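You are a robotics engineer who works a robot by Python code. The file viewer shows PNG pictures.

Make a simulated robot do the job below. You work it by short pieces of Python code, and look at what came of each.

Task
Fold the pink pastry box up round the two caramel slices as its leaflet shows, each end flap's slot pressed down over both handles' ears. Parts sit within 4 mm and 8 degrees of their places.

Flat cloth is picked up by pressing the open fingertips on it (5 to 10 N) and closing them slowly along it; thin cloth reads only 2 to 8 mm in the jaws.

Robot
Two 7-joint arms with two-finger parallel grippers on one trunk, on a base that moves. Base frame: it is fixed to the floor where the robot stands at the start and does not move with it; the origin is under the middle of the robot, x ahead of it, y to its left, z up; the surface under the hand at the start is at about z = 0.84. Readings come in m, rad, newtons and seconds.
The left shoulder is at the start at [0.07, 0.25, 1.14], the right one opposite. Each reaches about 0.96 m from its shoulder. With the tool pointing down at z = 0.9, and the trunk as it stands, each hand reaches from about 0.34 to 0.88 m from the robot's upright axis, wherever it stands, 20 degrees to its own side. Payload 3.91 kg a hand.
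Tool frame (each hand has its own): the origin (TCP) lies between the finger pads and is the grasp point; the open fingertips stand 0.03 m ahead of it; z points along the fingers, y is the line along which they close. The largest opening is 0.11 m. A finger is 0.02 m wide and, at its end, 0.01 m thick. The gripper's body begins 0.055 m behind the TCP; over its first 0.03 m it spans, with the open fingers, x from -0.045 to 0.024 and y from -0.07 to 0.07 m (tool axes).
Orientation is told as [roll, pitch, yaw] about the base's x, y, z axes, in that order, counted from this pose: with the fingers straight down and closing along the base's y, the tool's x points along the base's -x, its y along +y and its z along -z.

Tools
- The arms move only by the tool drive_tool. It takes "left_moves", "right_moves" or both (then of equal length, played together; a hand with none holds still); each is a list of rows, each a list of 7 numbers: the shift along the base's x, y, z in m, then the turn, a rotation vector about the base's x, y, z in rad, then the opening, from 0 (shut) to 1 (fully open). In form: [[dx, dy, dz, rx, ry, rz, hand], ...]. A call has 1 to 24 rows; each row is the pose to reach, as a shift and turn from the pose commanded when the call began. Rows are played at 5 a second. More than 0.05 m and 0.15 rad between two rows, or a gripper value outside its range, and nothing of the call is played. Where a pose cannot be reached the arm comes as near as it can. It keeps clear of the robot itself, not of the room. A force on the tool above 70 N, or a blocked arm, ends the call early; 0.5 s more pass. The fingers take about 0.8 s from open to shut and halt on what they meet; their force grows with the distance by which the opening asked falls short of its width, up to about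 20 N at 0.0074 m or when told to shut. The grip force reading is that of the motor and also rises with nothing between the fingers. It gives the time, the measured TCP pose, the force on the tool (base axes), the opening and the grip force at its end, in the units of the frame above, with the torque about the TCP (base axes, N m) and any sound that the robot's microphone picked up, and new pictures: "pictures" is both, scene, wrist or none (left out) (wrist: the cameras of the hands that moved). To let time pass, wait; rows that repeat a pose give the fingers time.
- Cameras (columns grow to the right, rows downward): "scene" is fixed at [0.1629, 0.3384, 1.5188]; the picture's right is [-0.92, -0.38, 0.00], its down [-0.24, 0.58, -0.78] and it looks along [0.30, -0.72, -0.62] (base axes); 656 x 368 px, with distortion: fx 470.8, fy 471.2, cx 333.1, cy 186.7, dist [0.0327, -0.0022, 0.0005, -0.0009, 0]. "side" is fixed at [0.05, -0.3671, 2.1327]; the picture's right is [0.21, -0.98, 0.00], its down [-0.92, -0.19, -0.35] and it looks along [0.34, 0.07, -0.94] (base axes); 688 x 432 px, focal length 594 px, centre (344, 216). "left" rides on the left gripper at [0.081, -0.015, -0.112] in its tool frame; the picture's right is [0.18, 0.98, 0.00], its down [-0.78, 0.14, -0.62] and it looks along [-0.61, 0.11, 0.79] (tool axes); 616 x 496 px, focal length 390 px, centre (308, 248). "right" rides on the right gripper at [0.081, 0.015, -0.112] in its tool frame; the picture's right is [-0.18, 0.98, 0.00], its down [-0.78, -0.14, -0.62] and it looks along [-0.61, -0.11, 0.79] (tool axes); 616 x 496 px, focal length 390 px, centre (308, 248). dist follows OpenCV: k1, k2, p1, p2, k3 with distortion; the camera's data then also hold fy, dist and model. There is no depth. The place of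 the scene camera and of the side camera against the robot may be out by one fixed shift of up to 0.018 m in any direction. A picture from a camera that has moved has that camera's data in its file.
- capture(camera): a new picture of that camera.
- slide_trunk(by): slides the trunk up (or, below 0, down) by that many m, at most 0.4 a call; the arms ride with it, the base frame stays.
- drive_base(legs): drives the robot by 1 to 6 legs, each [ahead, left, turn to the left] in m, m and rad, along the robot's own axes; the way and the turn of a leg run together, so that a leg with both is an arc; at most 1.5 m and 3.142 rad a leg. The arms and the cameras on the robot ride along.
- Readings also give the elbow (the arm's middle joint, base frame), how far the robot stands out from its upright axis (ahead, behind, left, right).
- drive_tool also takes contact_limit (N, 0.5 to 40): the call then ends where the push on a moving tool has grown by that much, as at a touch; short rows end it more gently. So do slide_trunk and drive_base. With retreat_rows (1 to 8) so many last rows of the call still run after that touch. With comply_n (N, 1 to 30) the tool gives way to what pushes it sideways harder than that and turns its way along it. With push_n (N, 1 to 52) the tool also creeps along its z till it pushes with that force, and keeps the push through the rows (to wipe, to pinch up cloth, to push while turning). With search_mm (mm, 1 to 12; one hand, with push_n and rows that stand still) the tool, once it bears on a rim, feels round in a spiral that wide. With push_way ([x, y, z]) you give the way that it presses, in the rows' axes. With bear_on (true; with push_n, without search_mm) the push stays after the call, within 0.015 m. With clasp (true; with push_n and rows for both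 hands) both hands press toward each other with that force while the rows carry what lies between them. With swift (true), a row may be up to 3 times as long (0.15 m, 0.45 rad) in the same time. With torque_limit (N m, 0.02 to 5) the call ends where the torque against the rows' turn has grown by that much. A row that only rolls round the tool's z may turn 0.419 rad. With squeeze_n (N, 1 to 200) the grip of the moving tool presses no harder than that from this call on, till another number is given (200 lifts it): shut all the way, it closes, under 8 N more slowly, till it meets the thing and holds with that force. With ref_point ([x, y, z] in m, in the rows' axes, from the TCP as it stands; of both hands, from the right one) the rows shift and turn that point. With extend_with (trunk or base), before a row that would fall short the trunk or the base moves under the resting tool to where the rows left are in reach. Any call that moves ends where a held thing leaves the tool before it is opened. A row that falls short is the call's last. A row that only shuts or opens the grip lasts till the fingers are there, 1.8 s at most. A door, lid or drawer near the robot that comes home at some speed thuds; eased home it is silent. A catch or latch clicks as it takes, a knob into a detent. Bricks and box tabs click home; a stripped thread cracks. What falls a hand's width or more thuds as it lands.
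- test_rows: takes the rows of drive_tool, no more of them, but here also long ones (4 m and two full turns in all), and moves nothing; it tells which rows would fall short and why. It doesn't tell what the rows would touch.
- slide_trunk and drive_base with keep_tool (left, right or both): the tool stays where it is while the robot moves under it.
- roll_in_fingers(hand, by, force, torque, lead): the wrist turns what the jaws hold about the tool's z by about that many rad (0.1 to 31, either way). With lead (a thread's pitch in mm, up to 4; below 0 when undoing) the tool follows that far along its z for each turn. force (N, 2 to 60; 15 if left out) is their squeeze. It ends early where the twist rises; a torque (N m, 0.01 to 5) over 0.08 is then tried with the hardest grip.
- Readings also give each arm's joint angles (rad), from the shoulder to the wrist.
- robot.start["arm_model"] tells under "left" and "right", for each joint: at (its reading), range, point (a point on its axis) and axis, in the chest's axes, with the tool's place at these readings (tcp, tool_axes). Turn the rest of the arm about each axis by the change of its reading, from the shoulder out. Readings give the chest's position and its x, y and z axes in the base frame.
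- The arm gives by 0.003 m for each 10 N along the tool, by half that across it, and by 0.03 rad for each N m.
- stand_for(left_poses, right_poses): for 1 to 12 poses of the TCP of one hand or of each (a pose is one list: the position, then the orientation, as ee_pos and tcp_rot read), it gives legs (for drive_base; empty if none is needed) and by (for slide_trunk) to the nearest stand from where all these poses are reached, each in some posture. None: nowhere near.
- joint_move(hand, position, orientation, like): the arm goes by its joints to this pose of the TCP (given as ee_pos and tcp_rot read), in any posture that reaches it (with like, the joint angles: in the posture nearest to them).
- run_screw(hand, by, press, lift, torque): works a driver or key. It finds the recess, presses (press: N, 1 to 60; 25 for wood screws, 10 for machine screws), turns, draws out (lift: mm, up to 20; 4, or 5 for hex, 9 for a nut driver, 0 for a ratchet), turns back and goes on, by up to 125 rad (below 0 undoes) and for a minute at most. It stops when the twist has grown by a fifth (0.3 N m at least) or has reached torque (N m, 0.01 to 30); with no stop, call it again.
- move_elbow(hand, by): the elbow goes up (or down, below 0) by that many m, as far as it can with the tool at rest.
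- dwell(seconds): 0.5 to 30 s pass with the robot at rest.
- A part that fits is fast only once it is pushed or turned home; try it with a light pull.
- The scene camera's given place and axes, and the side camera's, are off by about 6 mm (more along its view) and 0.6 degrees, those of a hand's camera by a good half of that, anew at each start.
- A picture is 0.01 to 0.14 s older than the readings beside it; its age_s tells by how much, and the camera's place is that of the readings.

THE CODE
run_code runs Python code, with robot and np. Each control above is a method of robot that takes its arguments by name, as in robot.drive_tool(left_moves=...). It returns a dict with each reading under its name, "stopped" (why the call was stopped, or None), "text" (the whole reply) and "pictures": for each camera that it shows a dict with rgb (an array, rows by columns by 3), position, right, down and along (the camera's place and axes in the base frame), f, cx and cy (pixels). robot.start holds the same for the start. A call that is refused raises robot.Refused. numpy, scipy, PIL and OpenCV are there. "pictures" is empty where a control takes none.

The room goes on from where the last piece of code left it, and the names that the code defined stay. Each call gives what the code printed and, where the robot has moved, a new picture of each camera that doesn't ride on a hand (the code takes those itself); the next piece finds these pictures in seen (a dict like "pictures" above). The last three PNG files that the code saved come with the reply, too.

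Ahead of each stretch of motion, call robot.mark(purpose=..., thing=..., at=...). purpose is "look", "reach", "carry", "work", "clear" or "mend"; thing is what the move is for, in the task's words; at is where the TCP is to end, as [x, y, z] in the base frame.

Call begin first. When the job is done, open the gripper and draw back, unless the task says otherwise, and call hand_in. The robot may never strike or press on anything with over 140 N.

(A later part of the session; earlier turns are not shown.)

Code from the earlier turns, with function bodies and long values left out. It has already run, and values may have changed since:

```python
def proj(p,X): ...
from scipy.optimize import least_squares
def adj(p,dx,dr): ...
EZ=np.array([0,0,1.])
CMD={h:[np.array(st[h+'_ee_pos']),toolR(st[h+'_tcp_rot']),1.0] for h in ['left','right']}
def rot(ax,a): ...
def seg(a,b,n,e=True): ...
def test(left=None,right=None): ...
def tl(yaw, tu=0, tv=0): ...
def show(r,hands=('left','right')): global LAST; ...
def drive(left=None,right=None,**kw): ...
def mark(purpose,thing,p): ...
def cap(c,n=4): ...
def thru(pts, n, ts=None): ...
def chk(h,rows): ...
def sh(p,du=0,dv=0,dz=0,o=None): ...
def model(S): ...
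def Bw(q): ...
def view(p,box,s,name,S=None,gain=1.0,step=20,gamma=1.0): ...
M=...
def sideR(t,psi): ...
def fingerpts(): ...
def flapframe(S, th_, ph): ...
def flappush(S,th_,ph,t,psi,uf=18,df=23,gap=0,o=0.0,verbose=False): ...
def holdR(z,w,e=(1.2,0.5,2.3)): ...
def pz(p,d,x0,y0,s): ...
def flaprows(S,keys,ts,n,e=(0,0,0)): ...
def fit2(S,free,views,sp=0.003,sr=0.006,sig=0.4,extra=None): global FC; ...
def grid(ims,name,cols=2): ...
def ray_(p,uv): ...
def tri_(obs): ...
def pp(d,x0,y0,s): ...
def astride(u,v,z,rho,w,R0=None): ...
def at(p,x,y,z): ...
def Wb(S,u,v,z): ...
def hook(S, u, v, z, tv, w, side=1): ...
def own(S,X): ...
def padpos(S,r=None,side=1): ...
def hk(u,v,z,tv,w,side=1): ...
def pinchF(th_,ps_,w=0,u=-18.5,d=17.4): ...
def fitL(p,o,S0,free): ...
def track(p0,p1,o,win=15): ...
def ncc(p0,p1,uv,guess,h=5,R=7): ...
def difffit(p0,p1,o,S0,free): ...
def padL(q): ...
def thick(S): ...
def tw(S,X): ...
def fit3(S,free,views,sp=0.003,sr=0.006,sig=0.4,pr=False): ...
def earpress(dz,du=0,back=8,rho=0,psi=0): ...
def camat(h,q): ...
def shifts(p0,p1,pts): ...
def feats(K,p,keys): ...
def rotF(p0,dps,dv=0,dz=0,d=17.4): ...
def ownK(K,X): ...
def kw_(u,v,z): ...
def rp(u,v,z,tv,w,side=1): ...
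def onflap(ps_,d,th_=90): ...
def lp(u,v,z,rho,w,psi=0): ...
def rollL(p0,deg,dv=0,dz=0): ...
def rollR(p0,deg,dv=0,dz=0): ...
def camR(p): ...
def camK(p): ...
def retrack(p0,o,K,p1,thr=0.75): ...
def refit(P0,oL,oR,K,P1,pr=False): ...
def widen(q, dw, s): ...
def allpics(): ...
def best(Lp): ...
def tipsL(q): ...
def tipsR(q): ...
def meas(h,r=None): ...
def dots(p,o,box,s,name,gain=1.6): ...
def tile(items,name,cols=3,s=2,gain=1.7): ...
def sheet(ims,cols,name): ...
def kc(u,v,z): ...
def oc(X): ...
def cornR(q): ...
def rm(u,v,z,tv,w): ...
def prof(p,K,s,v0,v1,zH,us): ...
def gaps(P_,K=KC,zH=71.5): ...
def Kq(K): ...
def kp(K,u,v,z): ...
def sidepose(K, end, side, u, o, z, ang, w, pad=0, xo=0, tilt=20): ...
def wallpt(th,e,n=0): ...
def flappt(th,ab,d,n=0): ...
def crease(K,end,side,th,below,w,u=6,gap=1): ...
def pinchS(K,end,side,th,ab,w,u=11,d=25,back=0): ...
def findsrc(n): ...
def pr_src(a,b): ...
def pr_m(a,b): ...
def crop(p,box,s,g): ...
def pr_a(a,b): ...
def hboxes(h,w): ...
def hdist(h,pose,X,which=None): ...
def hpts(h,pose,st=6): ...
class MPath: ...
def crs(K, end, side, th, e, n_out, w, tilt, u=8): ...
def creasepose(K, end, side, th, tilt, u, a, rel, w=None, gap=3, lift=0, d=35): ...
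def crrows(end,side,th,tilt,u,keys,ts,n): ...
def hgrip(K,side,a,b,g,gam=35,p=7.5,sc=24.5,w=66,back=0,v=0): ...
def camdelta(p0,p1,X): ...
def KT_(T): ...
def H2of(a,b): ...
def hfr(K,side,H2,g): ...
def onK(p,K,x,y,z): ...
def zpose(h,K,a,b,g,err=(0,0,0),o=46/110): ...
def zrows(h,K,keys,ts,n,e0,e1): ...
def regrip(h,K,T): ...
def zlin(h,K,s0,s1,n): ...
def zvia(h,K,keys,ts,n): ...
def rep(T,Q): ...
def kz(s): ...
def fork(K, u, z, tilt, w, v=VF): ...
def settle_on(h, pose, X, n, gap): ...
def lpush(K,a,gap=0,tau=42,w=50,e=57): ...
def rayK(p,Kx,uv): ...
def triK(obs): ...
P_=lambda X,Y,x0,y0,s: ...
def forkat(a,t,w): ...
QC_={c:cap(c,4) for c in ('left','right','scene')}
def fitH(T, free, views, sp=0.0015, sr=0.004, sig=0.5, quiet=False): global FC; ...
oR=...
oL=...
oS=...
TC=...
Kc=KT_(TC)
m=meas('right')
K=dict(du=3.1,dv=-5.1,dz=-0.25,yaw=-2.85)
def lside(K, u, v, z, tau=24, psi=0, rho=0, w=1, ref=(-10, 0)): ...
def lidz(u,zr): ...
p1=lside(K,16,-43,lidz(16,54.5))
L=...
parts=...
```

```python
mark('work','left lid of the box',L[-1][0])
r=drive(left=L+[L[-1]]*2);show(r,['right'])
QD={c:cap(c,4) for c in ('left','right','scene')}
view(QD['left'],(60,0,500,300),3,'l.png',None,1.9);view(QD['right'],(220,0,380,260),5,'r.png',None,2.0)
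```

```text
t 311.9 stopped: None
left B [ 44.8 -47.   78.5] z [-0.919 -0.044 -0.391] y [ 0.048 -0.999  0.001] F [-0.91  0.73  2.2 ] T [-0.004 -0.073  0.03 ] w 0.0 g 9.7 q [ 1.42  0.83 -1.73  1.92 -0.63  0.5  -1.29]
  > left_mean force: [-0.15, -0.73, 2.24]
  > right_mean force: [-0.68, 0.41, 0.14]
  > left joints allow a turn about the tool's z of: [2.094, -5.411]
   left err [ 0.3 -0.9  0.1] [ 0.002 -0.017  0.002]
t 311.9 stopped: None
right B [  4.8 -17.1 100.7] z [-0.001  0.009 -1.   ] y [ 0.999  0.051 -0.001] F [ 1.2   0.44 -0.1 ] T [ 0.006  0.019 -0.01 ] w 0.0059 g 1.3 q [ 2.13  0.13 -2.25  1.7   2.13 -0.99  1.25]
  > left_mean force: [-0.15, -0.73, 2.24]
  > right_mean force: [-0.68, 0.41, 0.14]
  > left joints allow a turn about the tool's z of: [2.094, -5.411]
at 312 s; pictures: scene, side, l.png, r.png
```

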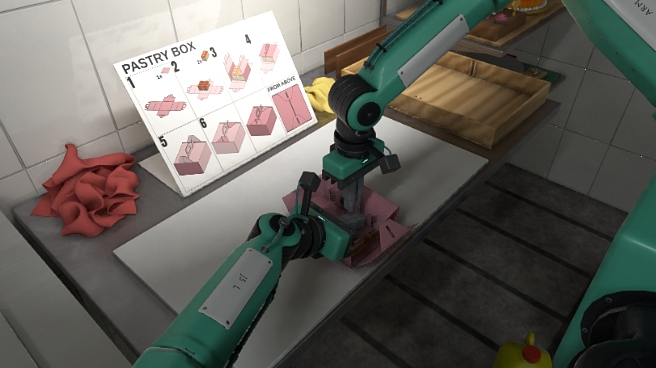

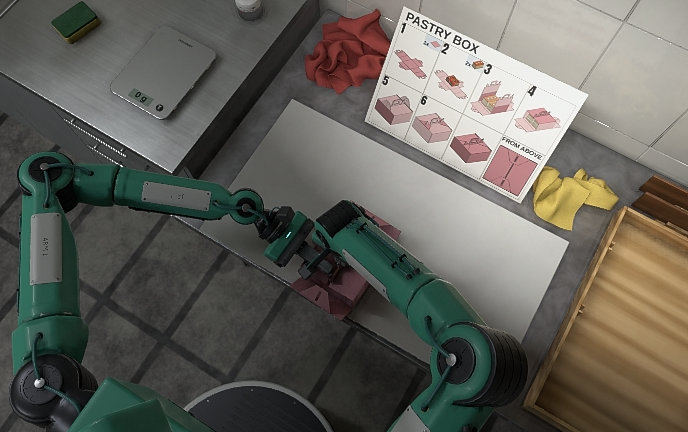

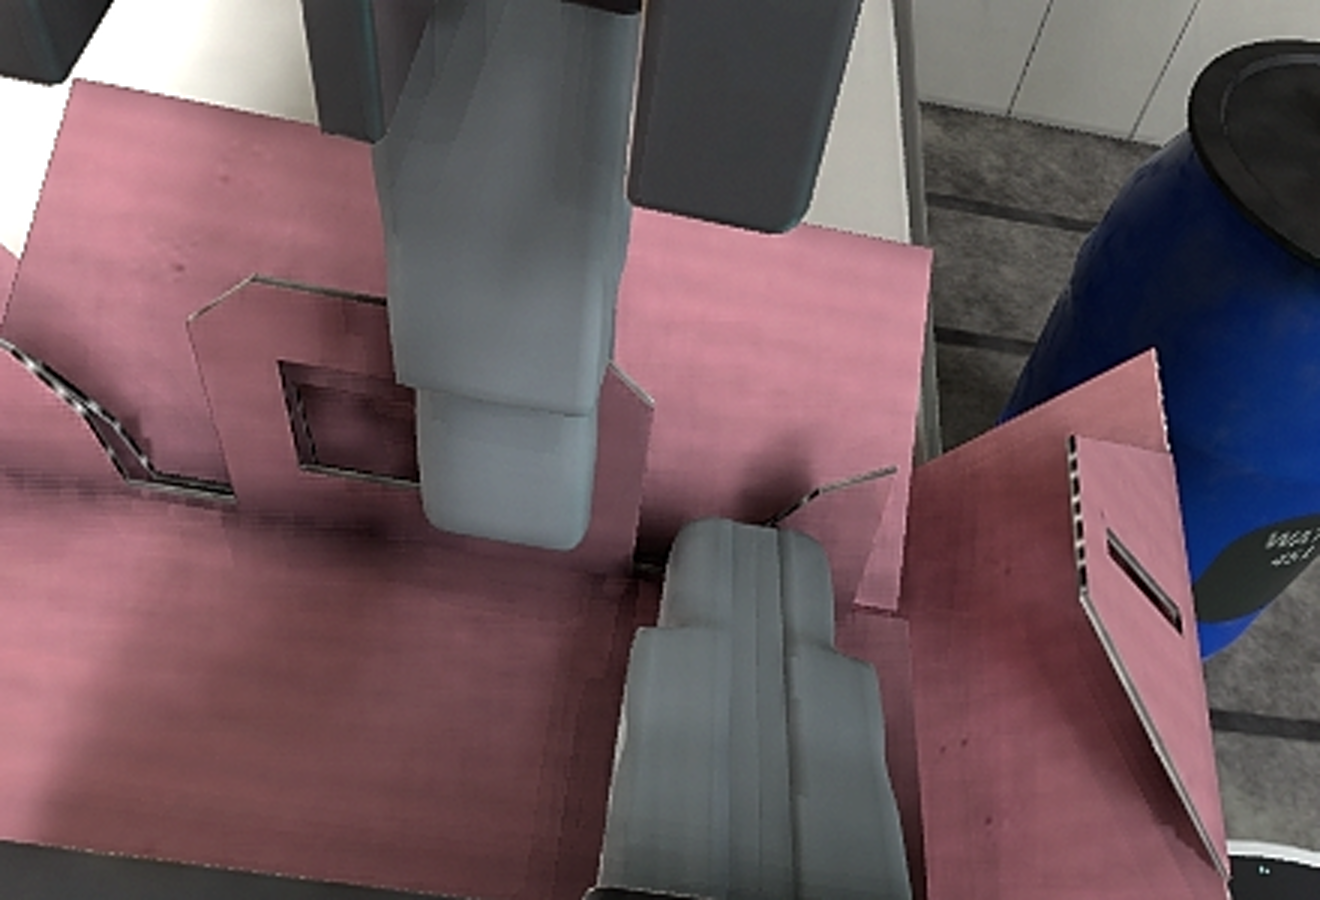

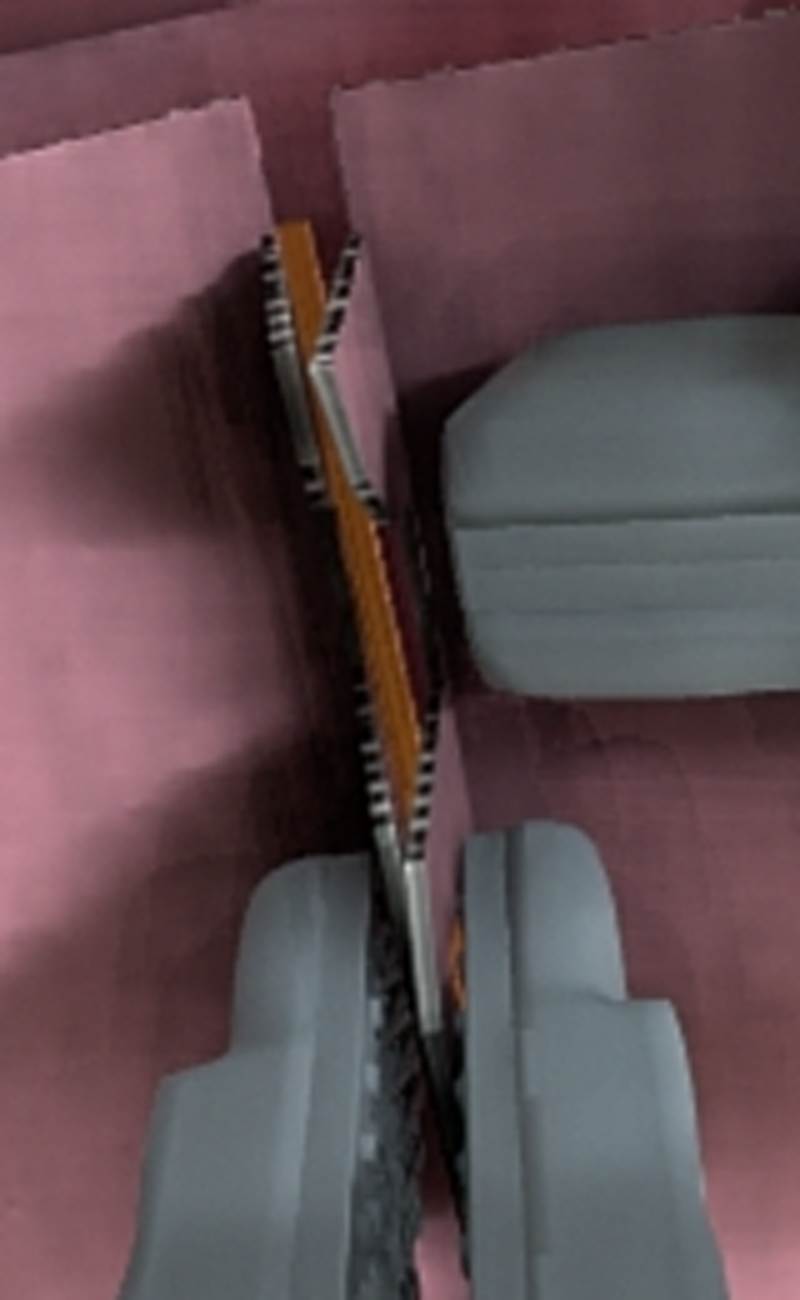

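```python
oR=pp({('lid',-1,-1):(246,97),('lid',1,-1):(333,92),('ear',-1,-1):(283,343),('ear',1,-1):(321,367),('ch',-1,-1):(384,822),('ch',1,-1):(415,862),('top',1,-1):(431,1030),('eroot',1,-1):(356,236),('eroot',-1,-1):(268,237),('hroot',1,-1):(434,700)},220,0,5)
oR.update(pp({('w',-1,-1):(170,130),('b',-1,-1):(298,55)},0,0,2))
oL=pp({('w',-1,1):(75,80),('w',-1,-1):(933,250),('lid',-1,-1):(898,611),('lid',1,-1):(910,621),('ear',1,-1):(896,469),('ch',1,-1):(655,405),('ch',1,1):(187,321),('top',1,1):(254,277),('hole1',1,1):(277,360),('hole0',1,1):(299,467),('hroot',1,1):(236,499),('ein',1,1):(127,482),('ein',-1,1):(157,474),('ew',-1,-1):(1154,348),('fb',-1,-1):(1172,455),('ft',-1,-1):(1070,436),('ft',1,-1):(1082,598),('fb',1,-1):(1229,878)},60,0,3)
TD=fitH(dict(TC,zL=55,gL=95),['du','dv','dz','yaw','uL','zL','gL','uR','zR','gR','eN','fN'],[(QD['left'],oL),(QD['right'],oR)])
view(FC[0],(60,0,500,300),3,'l.png',TD,1.9);view(FC[1],(220,0,380,260),5,'r.png',TD,2.0)
Kd=KT_(TD);m=meas('left');d=camdelta(QD['left'],FC[0],m[0]);print(d.round(1),[ownK(Kd,m[0]+M@d/1000+m[1]@np.array([-0.01,0,z_])).round(1) for z_ in (0.03,-0.025)],lidz(16,TD['zL']))
```

```text
rms 0.84 {'du': '4.3+-1.2', 'dv': '-6.7+-1.1', 'dz': '1.3+-1.1', 'yaw': '-3.0+-0.2', 'uL': '2.9+-0.4', 'zL': '55.0+-0.3', 'gL': '92.5+-0.3', 'uR': '4.1+-0.3', 'zR': '48.4+-0.4', 'gR': '95.5+-0.4', 'eN': '51.7+-0.3', 'fN': '141.6+-0.3'} [ 0.4 -0.2  0.   0.9  0.2 -0.5 -0.4  0.2 -0.   0.5  2.5  0.6]
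[ 0.3  0.3 -0.2] [array([ 15. , -42. ,  56.1]), array([ 65.6, -42.2,  77.6])] 58.4549329683214
at 312 s; pictures: l.png, r.png
```

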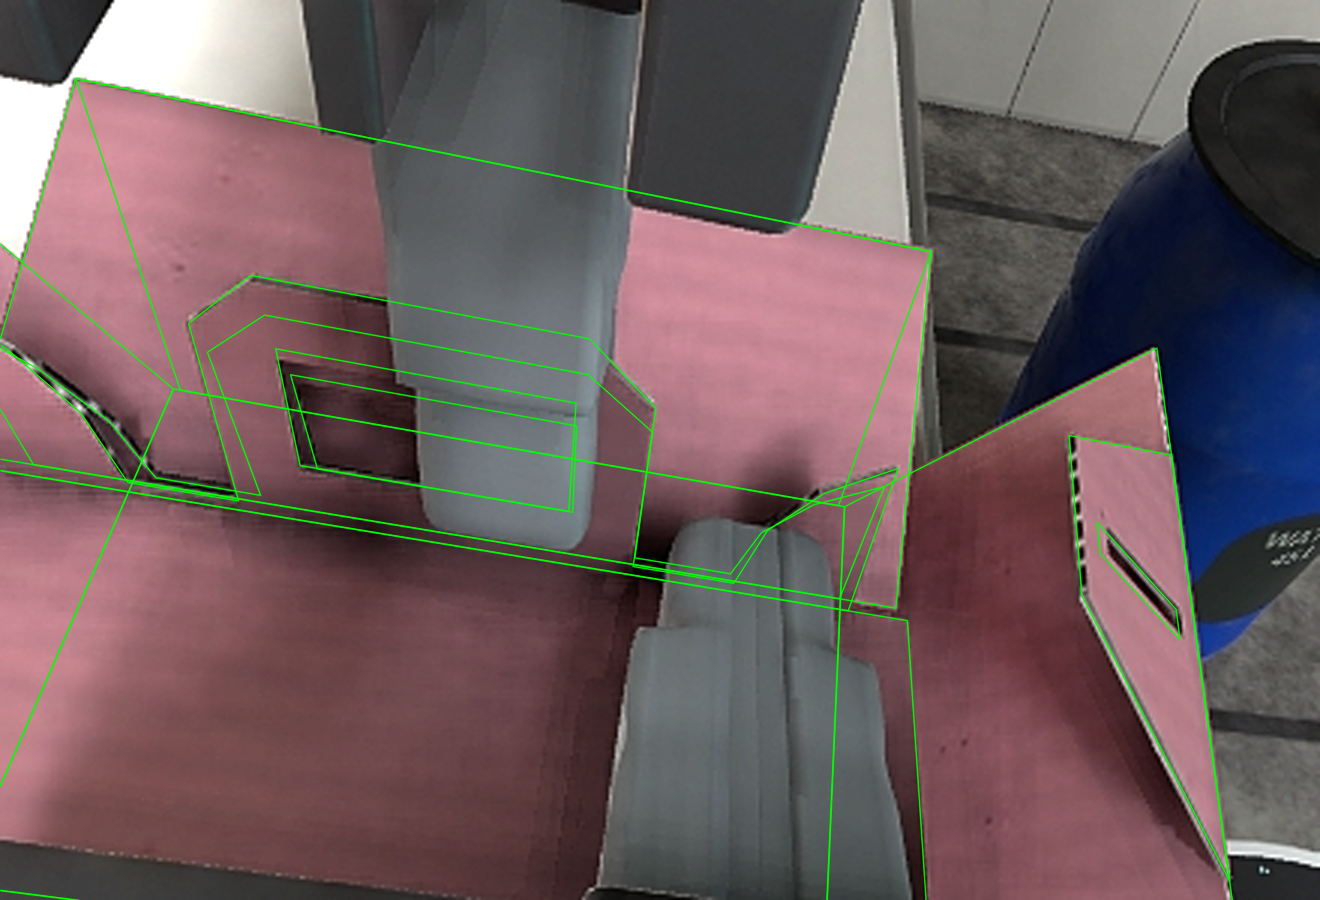

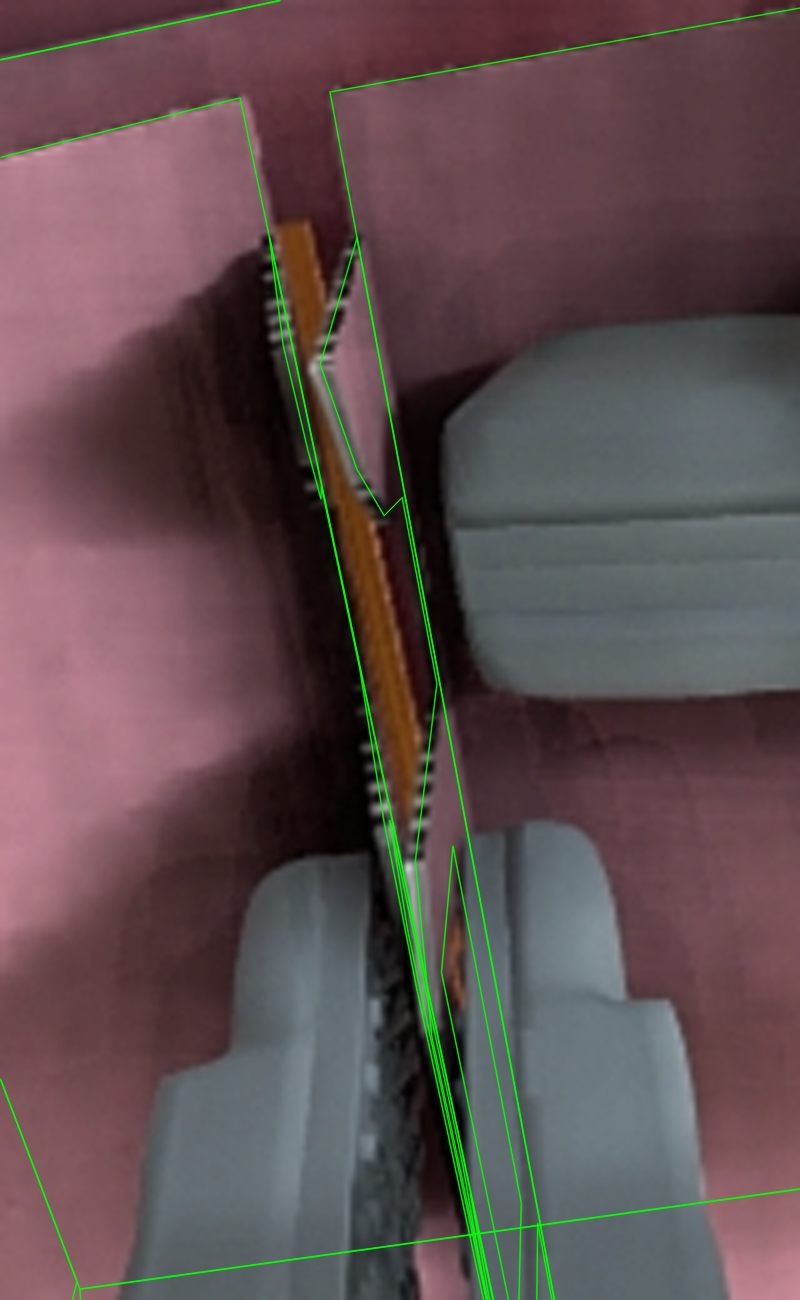

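```python
pl,pr=CMD['left'],CMD['right']
eL=sh(pl,0,0,-3.8);eR=sh(pr,-0.5,0,2.6)
mark('work','lids of the box',eL[0])
r=drive(left=seg(pl,eL,4)+[eL]*2,right=seg(pr,eR,4)+[eR]*2)
QE={c:cap(c,6) for c in ('left','right')}
view(QE['left'],(60,0,500,300),3,'l.png',None,1.9);view(QE['right'],(220,0,380,260),5,'r.png',None,2.0)
```

```text
t 313.2 stopped: None
left B [ 44.2 -47.4  74.7] z [-0.92  -0.044 -0.389] y [ 0.047 -0.999  0.002] F [-0.45 -0.38  1.6 ] T [ 0.044 -0.026  0.02 ] w 0.0 g 10.3 q [ 1.41  0.83 -1.73  1.92 -0.63  0.5  -1.3 ]
right B [  4.9 -17.3 103.5] z [-0.001  0.009 -1.   ] y [ 0.999  0.051 -0.001] F [0.7  0.19 0.2 ] T [ 0.     0.032 -0.04 ] w 0.0057 g 2.0 q [ 2.13  0.13 -2.24  1.7   2.14 -1.    1.25]
  > left_mean force: [-0.67, -0.69, 2.18]
  > right_mean force: [-0.31, 0.9, -0.31]
  > left joints allow a turn about the tool's z of: [2.094, -5.411]
  > right joints allow a turn about the tool's z of: [2.094, -4.363]
   left err [-0.4 -1.3  0.1] [ 0.002 -0.019  0.002]
   right err [ 2.6 -0.8 -0.6] [-0.009 -0.001 -0.001]
at 313 s; pictures: scene, side, l.png, r.png
```

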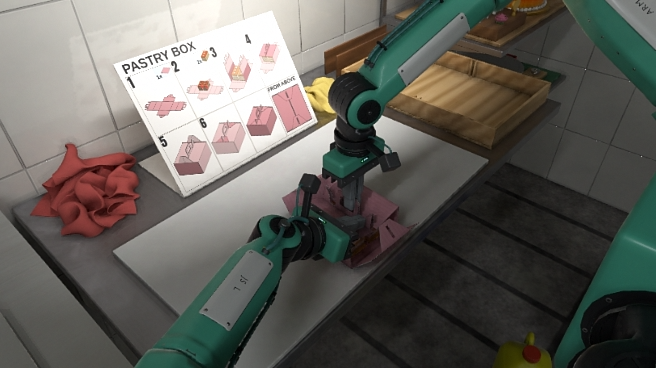

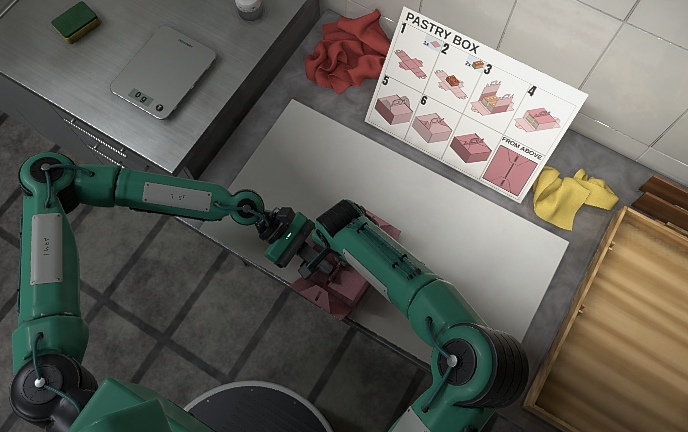

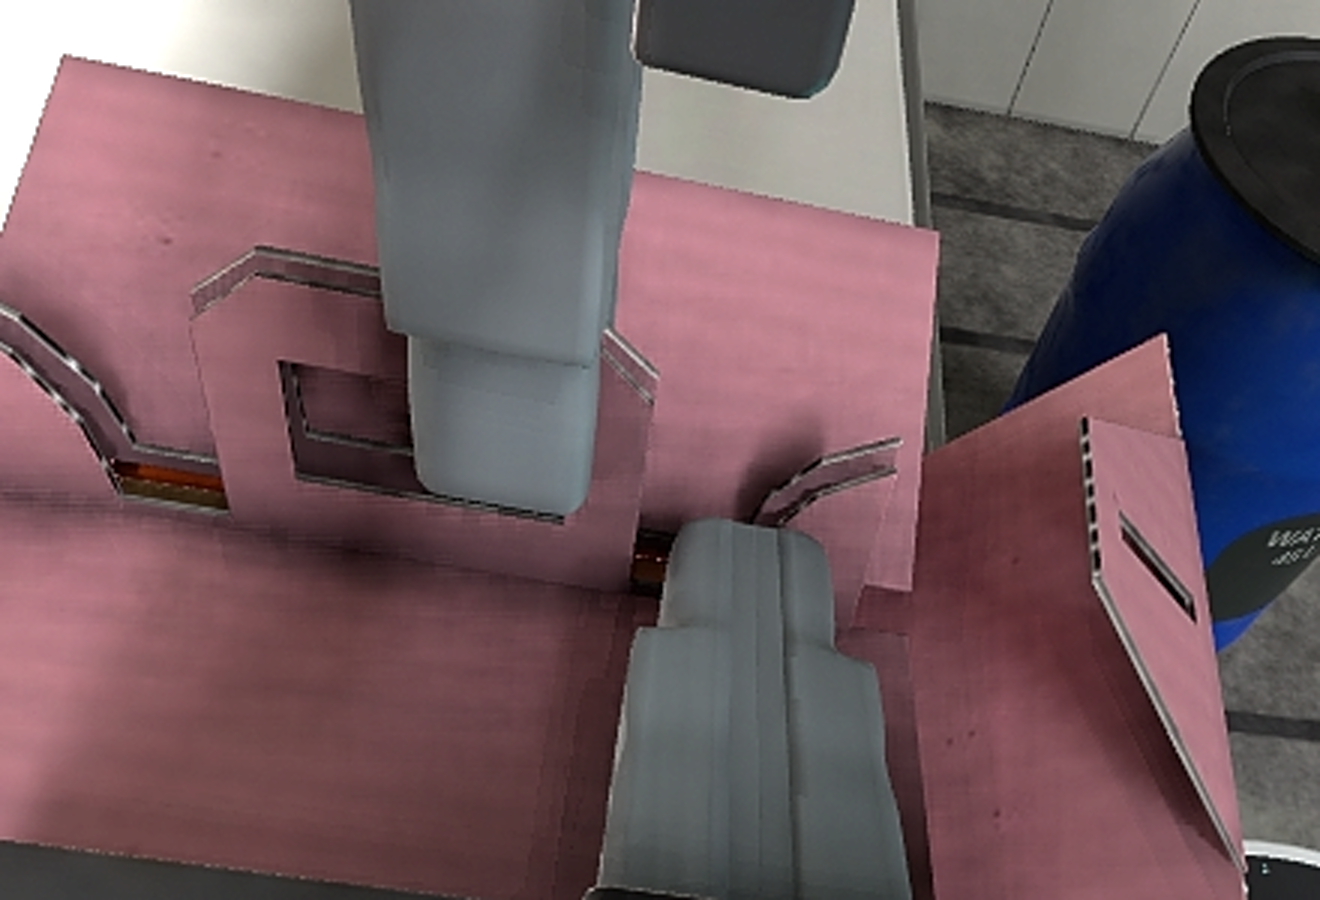

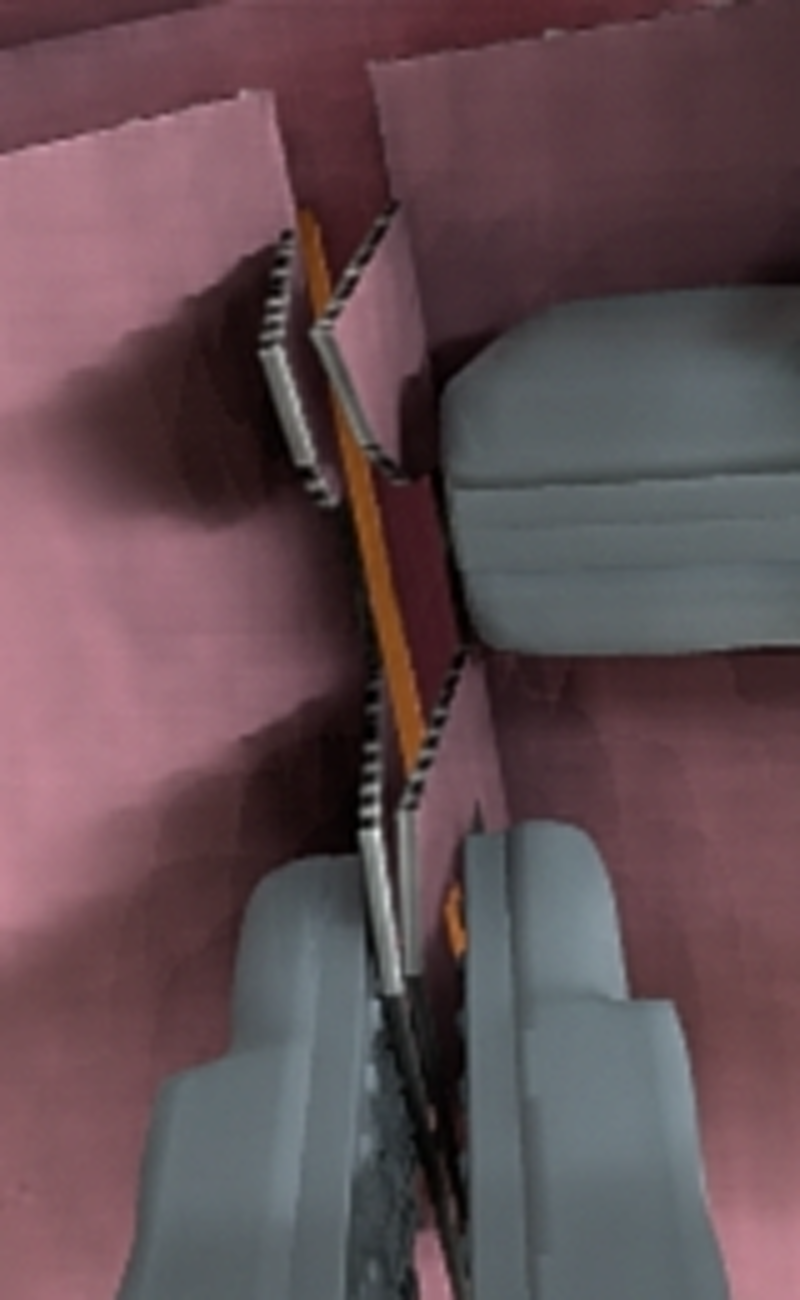

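```python
oR=pp({('lid',-1,-1):(270,90),('lid',1,-1):(370,64),('ear',-1,-1):(270,349),('ear',1,-1):(321,331),('ch',-1,-1):(371,830),('ch',1,-1):(408,812),('top',1,-1):(413,975),('top',-1,-1):(394,992),('eroot',1,-1):(396,203),('eroot',-1,-1):(289,232),('hroot',1,-1):(466,652)},220,0,5)
oL=pp({('w',-1,1):(64,56),('w',-1,-1):(940,232),('lid',-1,-1):(911,592),('lid',1,-1):(909,636),('ear',1,-1):(896,470),('ear',-1,-1):(901,441),('ch',1,-1):(655,403),('ch',-1,-1):(658,379),('ch',1,1):(192,318),('ch',-1,1):(191,293),('top',1,1):(256,275),('top',-1,1):(260,247),('hole1',1,1):(278,360),('hole0',1,1):(295,477),('hole0',-1,1):(306,435),('hroot',1,1):(231,512),('ein',1,1):(121,495),('ein',-1,1):(135,448),('ew',-1,-1):(1165,333),('fb',-1,-1):(1183,439),('ft',-1,-1):(1084,418),('ft',1,-1):(1095,582),('fb',1,-1):(1245,866)},60,0,3)
TE=fitH(dict(TD,zL=50,gL=100,uL=6,dz=-0.5,du=3.3,dv=-5.3),['du','dv','dz','yaw','uL','zL','gL','uR','zR','gR','eN','fN'],[(QE['left'],oL),(QE['right'],oR)])
view(FC[0],(60,0,500,300),3,'l.png',TE,1.9)
Ke=KT_(TE);m=meas('right');d=camdelta(QE['right'],FC[1],m[0]+m[1][:,2]*0.02);print(d.round(1),ownK(Ke,m[0]+M@d/1000+m[1][:,2]*0.03).round(1))
```

```text
<string>:35: RuntimeWarning: invalid value encountered in arccos
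rms 0.83 {'du': '3.2+-1.2', 'dv': '-7.6+-1.1', 'dz': '0.3+-1.2', 'yaw': '-2.9+-0.2', 'uL': '6.3+-0.5', 'zL': '50.8+-0.3', 'gL': '98.4+-0.3', 'uR': '1.3+-0.5', 'zR': '52.4+-0.3', 'gR': '90.1+-0.3', 'eN': '50.9+-0.4', 'fN': '142.0+-0.3'} [-0.2  0.   0.6  1.6  0.3 -0.3  0.2 -0.  -0.6  0.4  0.9  0.3]
[ 0.2 -0.2 -1.2] [ 1.4 -9.7 71.9]
at 313 s; pictures: l.png
```

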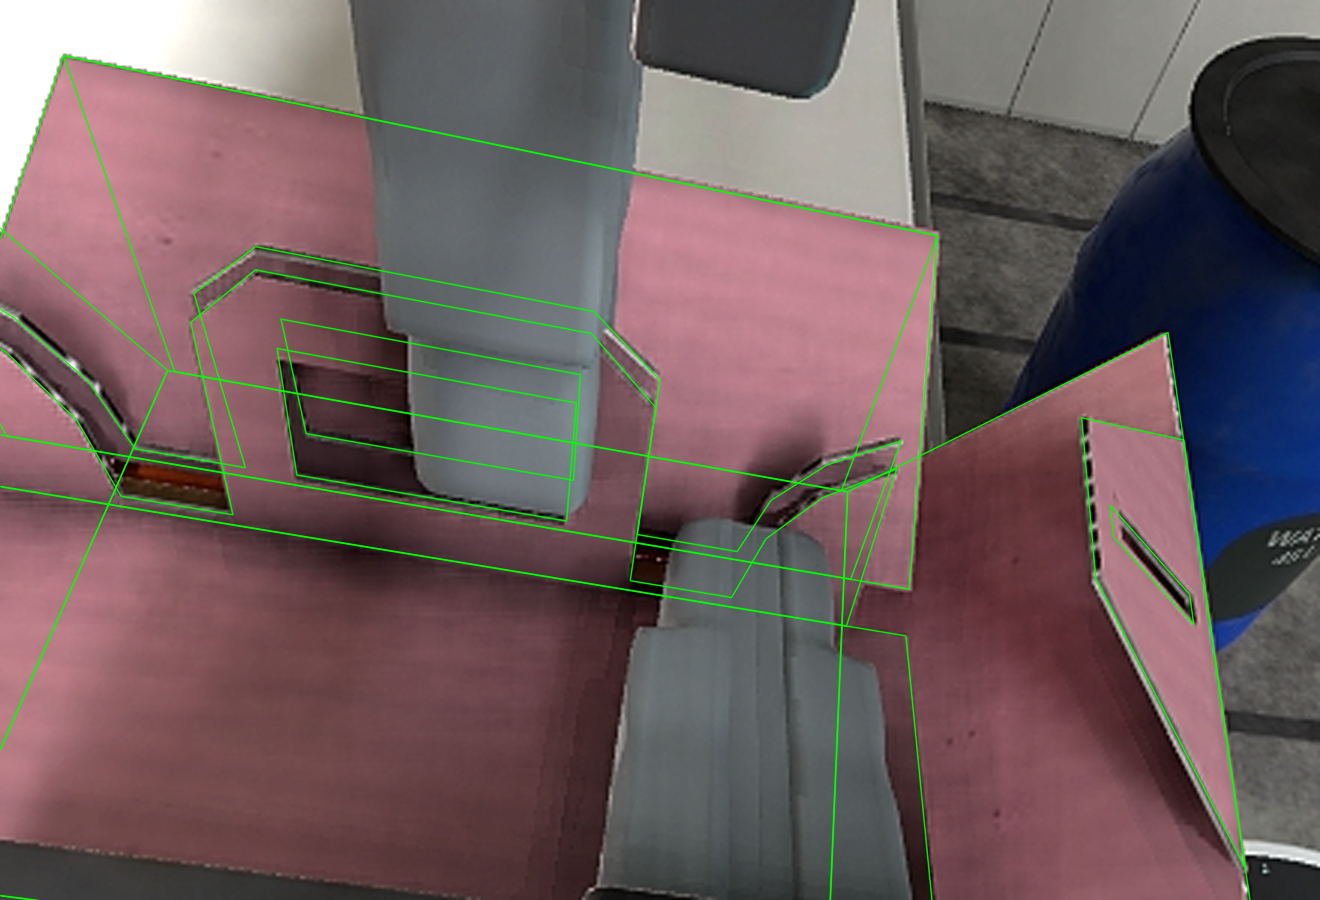

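```python
K=dict(du=3.2,dv=-5.8,dz=0.0,yaw=-2.9)
def npush(K,a,psi,gap=0,u=22,e=62,tau=24):
    o,z=wallpt(a,e,0.75);q=lside(K,u,-o,z,tau,psi,0,1,(10,-11))
    n=Kq(K)@np.array([0,-np.sin(np.radians(a)),-np.cos(np.radians(a))])
    return settle_on('left',q,endpts(K,-1,a,a+90)['endN'],n,0.75+gap)
parts={**sidepts(K,1,*ik2((1,50)),90),**sidepts(K,-1,*ik2((1,51)),90),**endpts(K,-1,51,141)}
pl=CMD['left'];pre=npush(K,51,25,gap=5)
L=thru([pl,lside(K,26,-46,70,24,1),lside(K,62,-85,80,24,10),lside(K,62,-132,62,24,20),lside(K,40,-136,33,24,25),pre],16,[0,0.16,0.38,0.6,0.82,1])
L+=[npush(K,a_,25) for a_ in (52,55.5,59,62,64.5,66)]
for q in L: print(oc(q[0]+q[1]@np.array([-0.01,0,0.03])),clr('left',q,parts),hh(q,CMD['right']))
print(chk('left',L),test(L+[npush(K,80,18),npush(K,90,15)]))
```

```text
[ 17.7 -44.9  62.5] [(6.5, 'lidL'), (9.4, 'handleL'), ('zmin', 60.6)] 11.0
[ 22.5 -46.7  68.6] [(11.0, 'lidL'), (15.0, 'handleL'), ('zmin', 66.7)] 13.6
[ 29.1 -49.5  73. ] [(13.5, 'lidL'), (18.0, 'wallL'), ('zmin', 71.0)] 16.9
[ 40.6 -59.1  76.9] [(14.0, 'lidL'), (16.7, 'wallL'), ('zmin', 74.9)] 29.7
[ 53.1 -73.   79.9] [(13.5, 'lidL'), (14.2, 'wallL'), ('zmin', 77.9)] 48.3
[ 61.3 -86.1  81.2] [(13.0, 'lidL'), (13.0, 'wallL'), ('zmin', 79.2)] 62.9
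[ 63.7 -99.5  79.3] [(19.6, 'lidL'), (19.6, 'wallL'), ('zmin', 77.3)] 74.0
[  63.8 -115.7   74. ] [(16.3, 'endN'), (27.7, 'flapN'), ('zmin', 72.0)] 83.9
[  62.5 -129.4   67.2] [(9.5, 'endN'), (26.7, 'flapN'), ('zmin', 65.2)] 94.3
[  60.2 -135.8   60.4] [(6.4, 'endN'), (24.1, 'flapN'), ('zmin', 58.4)] 100.4
[  54.4 -138.6   51.3] [(7.5, 'endN'), (16.7, 'flapN'), ('zmin', 49.4)] 97.7
[  46.9 -139.2   41.9] [(6.5, 'endN'), (8.0, 'flapN'), ('zmin', 39.9)] 91.5
[  40.1 -138.1   34.8] [(6.9, 'endN'), (6.9, 'flapN'), ('zmin', 32.8)] 86.1
[  34.7 -136.8   30.5] [(6.0, 'endN'), (8.8, 'flapN'), ('zmin', 28.6)] 81.5
[  29.4 -135.2   27.2] [(6.0, 'endN'), (8.8, 'flapN'), ('zmin', 25.2)] 77.0
[  24.2 -133.3   25.4] [(5.8, 'endN'), (6.5, 'flapN'), ('zmin', 23.5)] 72.2
[  24.2 -128.4   29.5] [(-0.3, 'endN'), (1.7, 'flapN'), ('zmin', 27.6)] 69.1
[  24.2 -124.9   32.3] [(-3.5, 'endN'), (-0.9, 'flapN'), ('zmin', 30.3)] 67.0
[  24.2 -121.3   34.8] [(-6.4, 'endN'), (-2.6, 'flapN'), ('zmin', 32.9)] 64.9
[  24.2 -118.1   36.8] [(-8.1, 'endN'), (-3.2, 'flapN'), ('zmin', 34.8)] 63.2
[  24.2 -115.3   38.3] [(-6.9, 'endN'), (-3.1, 'flapN'), ('zmin', 36.3)] 61.8
[  24.2 -113.6   39.1] [(-5.7, 'endN'), (-4.5, 'flapN'), ('zmin', 37.1)] 61.0
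[0.02 0.05] every row is in reach
at 313 s; pictures: scene, side
```

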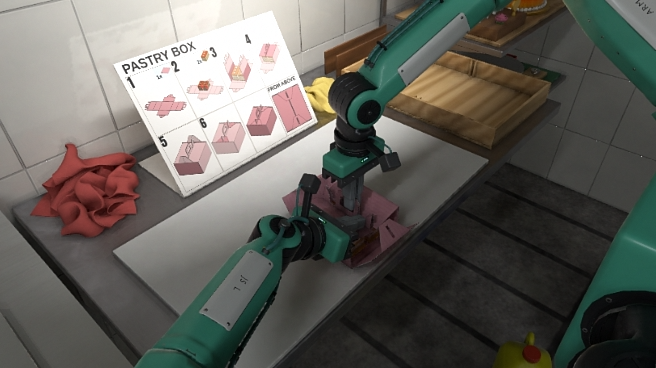

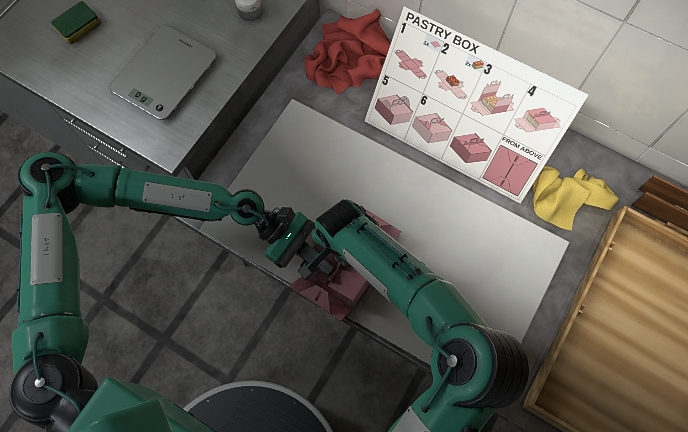

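```python
L=thru([pl,lside(K,26,-46,70,24,1),lside(K,62,-87,81,24,10),lside(K,62,-137,63,24,20),lside(K,40,-140,33,24,25),pre],16,[0,0.16,0.38,0.6,0.82,1])
L+=[npush(K,a_,25) for a_ in (51.5,55,58.5,61.5,64,65.5)]
L=[sh(q,0.3,1.2,0,o=0.0) for q in L]
pr=CMD['right'];eR=sh(pr,-1.4,0,-1.0,o=0.0)
Rr=[sh(pr,o=0.0)]*4+seg(sh(pr,o=0.0),eR,4)
tt=test(L,Rr+[Rr[-1]]*14);print(chk('left',L),tt);assert 'every row' in tt
mark('work','near end wall of the box',L[-1][0])
r=drive(left=L,right=Rr)
QF={c:cap(c,6) for c in ('left','right')}
view(QF['left'],(0,0,440,300),3,'l.png',None,1.9);view(QF['right'],(160,0,400,220),5,'r.png',None,2.0)
```

```text
[0.02 0.05] every row is in reach
t 318.7 stopped: None
left B [  56.4 -126.3   57.6] z [-0.853  0.342 -0.395] y [-0.375 -0.927  0.006] F [-0.45 -0.69  0.  ] T [ 0.016 -0.016  0.01 ] w 0.0 g 10.2 q [ 1.74  0.82 -2.3   2.33 -0.58 -0.35 -1.18]
right B [  2.8 -17.5 103.5] z [-0.003  0.007 -1.   ] y [ 0.999  0.051 -0.003] F [-0.07 -1.14  1.3 ] T [-0.044 -0.006 -0.02 ] w 0.0023 g 20.3 q [ 2.13  0.13 -2.25  1.7   2.13 -1.    1.25]
  > left joints allow a turn about the tool's z of: [2.269, -6.283]
  > right joints allow a turn about the tool's z of: [2.094, -4.363]
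   left err [ 0.9 -2.  -0.6] [ 0.001 -0.015 -0.001]
   right err [ 1.9 -1.   0.4] [-0.007 -0.003 -0.001]
at 319 s; pictures: scene, side, l.png, r.png
```

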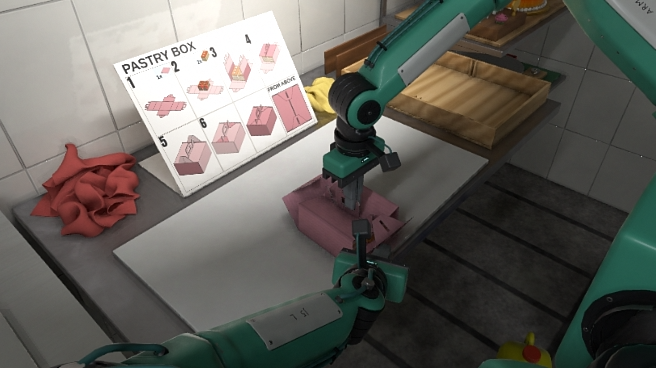

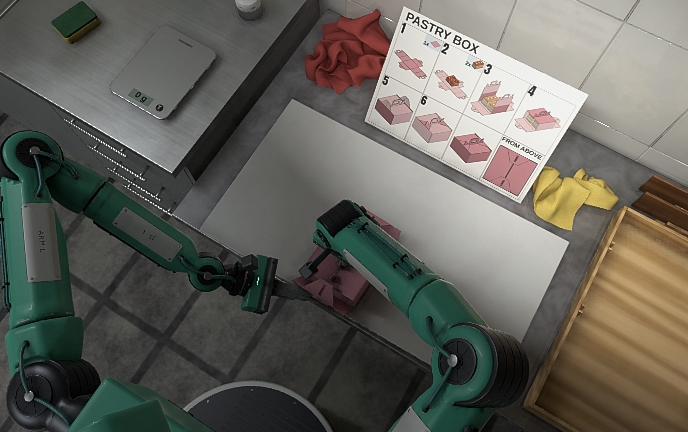

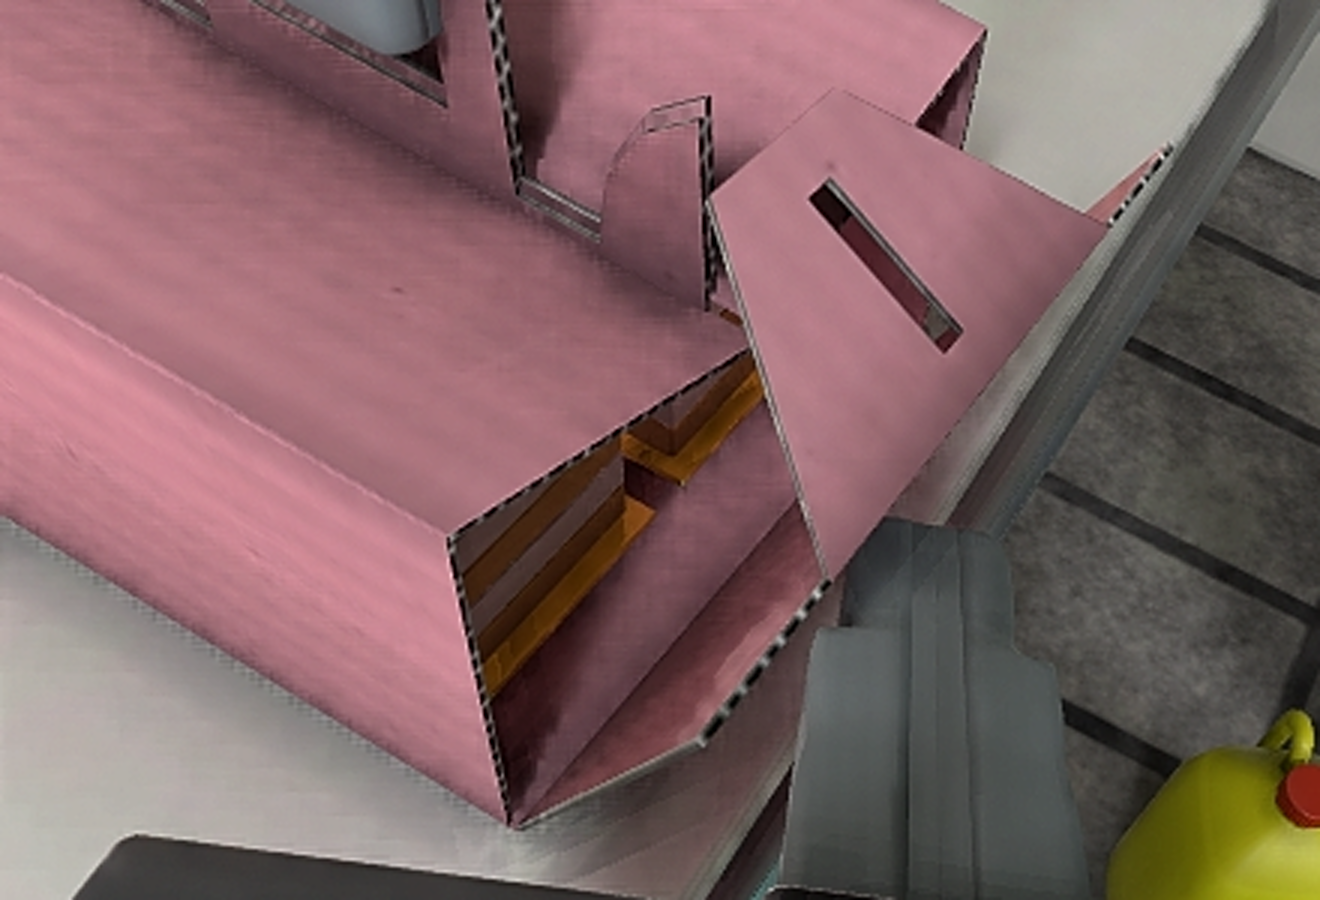

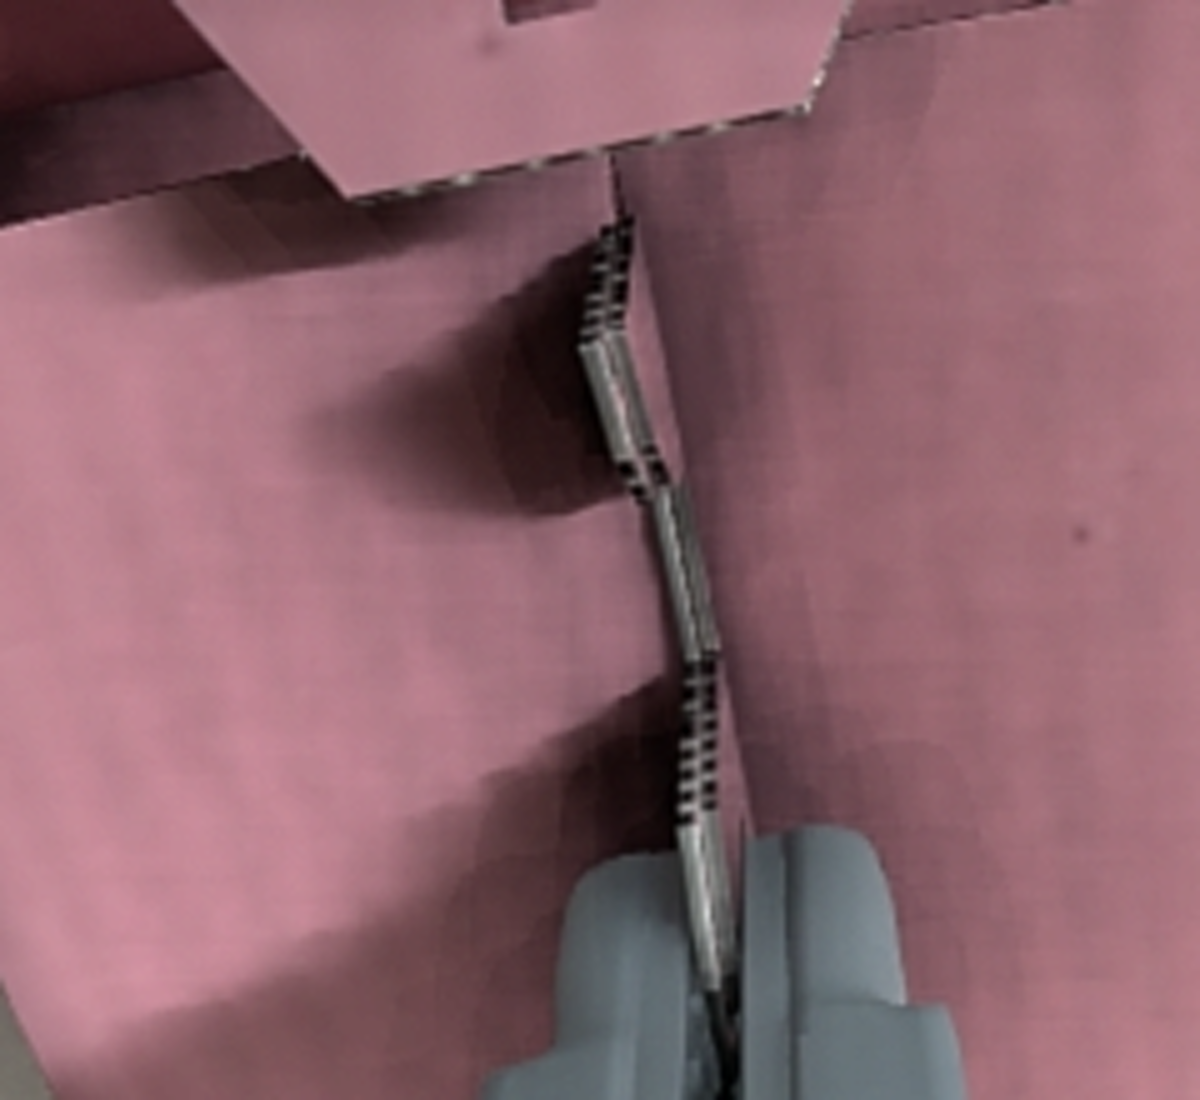

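```python
oLF=pp({('w',1,-1,1):(447,537),('b',1,-1,0):(511,827),('w',-1,-1,1):(987,33),('ew',1,-1,0):(703,743),('ew',-1,-1,0):(1168,146),('fb',1,-1,1):(830,581),('fb',-1,-1,1):(1110,226),('ft',1,-1,1):(711,196),('ft',-1,-1,1):(835,88),
 ('s1',1,-1,1):(808,198),('s1',-1,-1,1):(830,178),('s0',1,-1,1):(946,353),('s0',-1,-1,1):(964,331),('ear',1,-1,1):(699,120),('ear',-1,-1,1):(710,96),('eroot',1,-1,1):(704,308),('hroot',1,-1,1):(517,194),('ein',1,-1,1):(598,241),('hole0',1,-1,1):(447,106)},0,0,3)
oRF=pp({('ft',-1,-1,1):(344,197),('ft',1,-1,1):(810,101),('s1',-1,-1,1):(507,26),('s1',1,-1,1):(598,7),('ear',-1,-1,1):(578,346),('ear',1,-1,1):(622,330),('ch',-1,-1,1):(677,826),('ch',1,-1,1):(718,810),('hroot',1,-1,1):(721,650),('eroot',1,-1,1):(634,215)},160,0,5)
KF0=dict(K,uL=0.75,uR=0.75,zL=50.5,zR=52,gL=90,gR=90,eN=61,fN=151,eF=52,fF=142)
FR=['du','dv','dz','yaw','uL','uR','zL','zR','gL','gR','eN','fN']
KF1=fit3(KF0,FR,[(QF['left'],oLF),(QF['right'],oRF)],sp=0.002,sr=0.005,pr=True)
def margins(Kx,n='N'):
    rel=Kx['f'+n]-Kx['e'+n];a=np.radians(rel);e=72.7+39.2*np.cos(a)-0.75*np.sin(a);nn=39.2*np.sin(a)+0.75*np.cos(a)
    print('rel %.1f flap tip radius %.1f'%(rel,np.hypot(e,nn)),'ear radii',[round(float(np.hypot(11.7,Kx['z'+s]+30.3)),1) for s in 'LR'],'tips u',[round(float(sg*(Kx['u'+s]+30.3*np.cos(np.radians(Kx['g'+s])))),2) for s,sg in (('L',1),('R',-1))])
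margins(KF1)
```

```text
rms 0.70 {'du': '2.0+-1.5', 'dv': '-5.4+-1.5', 'dz': '1.0+-1.5', 'yaw': '-2.8+-0.2', 'uL': '-0.8+-0.2', 'uR': '1.6+-0.5', 'zL': '50.4+-0.3', 'zR': '51.9+-0.3', 'gL': '89.0+-0.3', 'gR': '90.0+-0.9', 'eN': '62.2+-0.1', 'fN': '153.0+-0.3'} [-0.1 -0.1  0.5 -0.1  1.2 -0.5  0.1  0.1 -0.5 -1.   0.3  0.4]
[(('w', 1, -1, 1), [-0.1, 1.4]), (('b', 1, -1, 0), [-1.3, -0.7]), (('ew', -1, -1, 0), [1.2, 0.6]), (('fb', 1, -1, 1), [1.8, -0.8]), (('s1', 1, -1, 1), [-1.4, -0.9]), (('s1', -1, -1, 1), [-1.1, -1.4]), (('ein', 1, -1, 1), [1.1, 0.6]), (('hole0', 1, -1, 1), [1.0, 0.2]), (('ft', -1, -1, 1), [-0.3, -1.0]), (('ft', 1, -1, 1), [-0.1, -1.3])]
rel 90.8 flap tip radius 81.5 ear radii [81.6, 83.0] tips u [-0.29, -1.63]
at 319 s; pictures: none, as the robot has not moved
```

```python
pr=CMD['right'];eR=sh(pr,1.1,0,-1.9)
Rr=seg(pr,eR,3)
L=[CMD['left']]*2+[sh(npush(K,a_,ps),0.3,1.2,0,o=0.0) for a_,ps in ((67,25),(69,24.5),(71,24),(73,23.5),(75,23),(76.5,22.5))]
mark('work','near end flap, over the ears',L[-1][0])
r=drive(left=L,right=Rr,contact_limit=3.2)
QG={c:cap(c,6) for c in ('left','right')}
view(QG['left'],(0,0,440,300),3,'l.png',None,1.9);view(QG['right'],(160,0,400,220),5,'r.png',None,2.0)
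```

```text
t 320.8 stopped: None
left B [  54.6 -113.9   62.5] z [-0.865  0.309 -0.395] y [-0.338 -0.941  0.004] F [-0.19 -0.57 -0.7 ] T [-0.    -0.032  0.   ] w 0.0 g 10.9 q [ 1.74  0.84 -2.26  2.28 -0.6  -0.25 -1.16]
right B [  3.6 -17.  102.7] z [-0.003  0.007 -1.   ] y [ 0.999  0.051 -0.003] F [-0.12  1.83  0.8 ] T [-0.009  0.035  0.01 ] w 0.0023 g 19.2 q [ 2.12  0.13 -2.25  1.7   2.13 -1.    1.25]
  > left joints allow a turn about the tool's z of: [2.443, -6.283]
  > right joints allow a turn about the tool's z of: [2.094, -4.363]
   left err [-1.2 -2.4  0.1] [-0.001 -0.014  0.003]
   right err [ 1.6 -0.6  1.5] [-0.007 -0.003 -0.001]
at 321 s; pictures: scene, side, l.png, r.png
```

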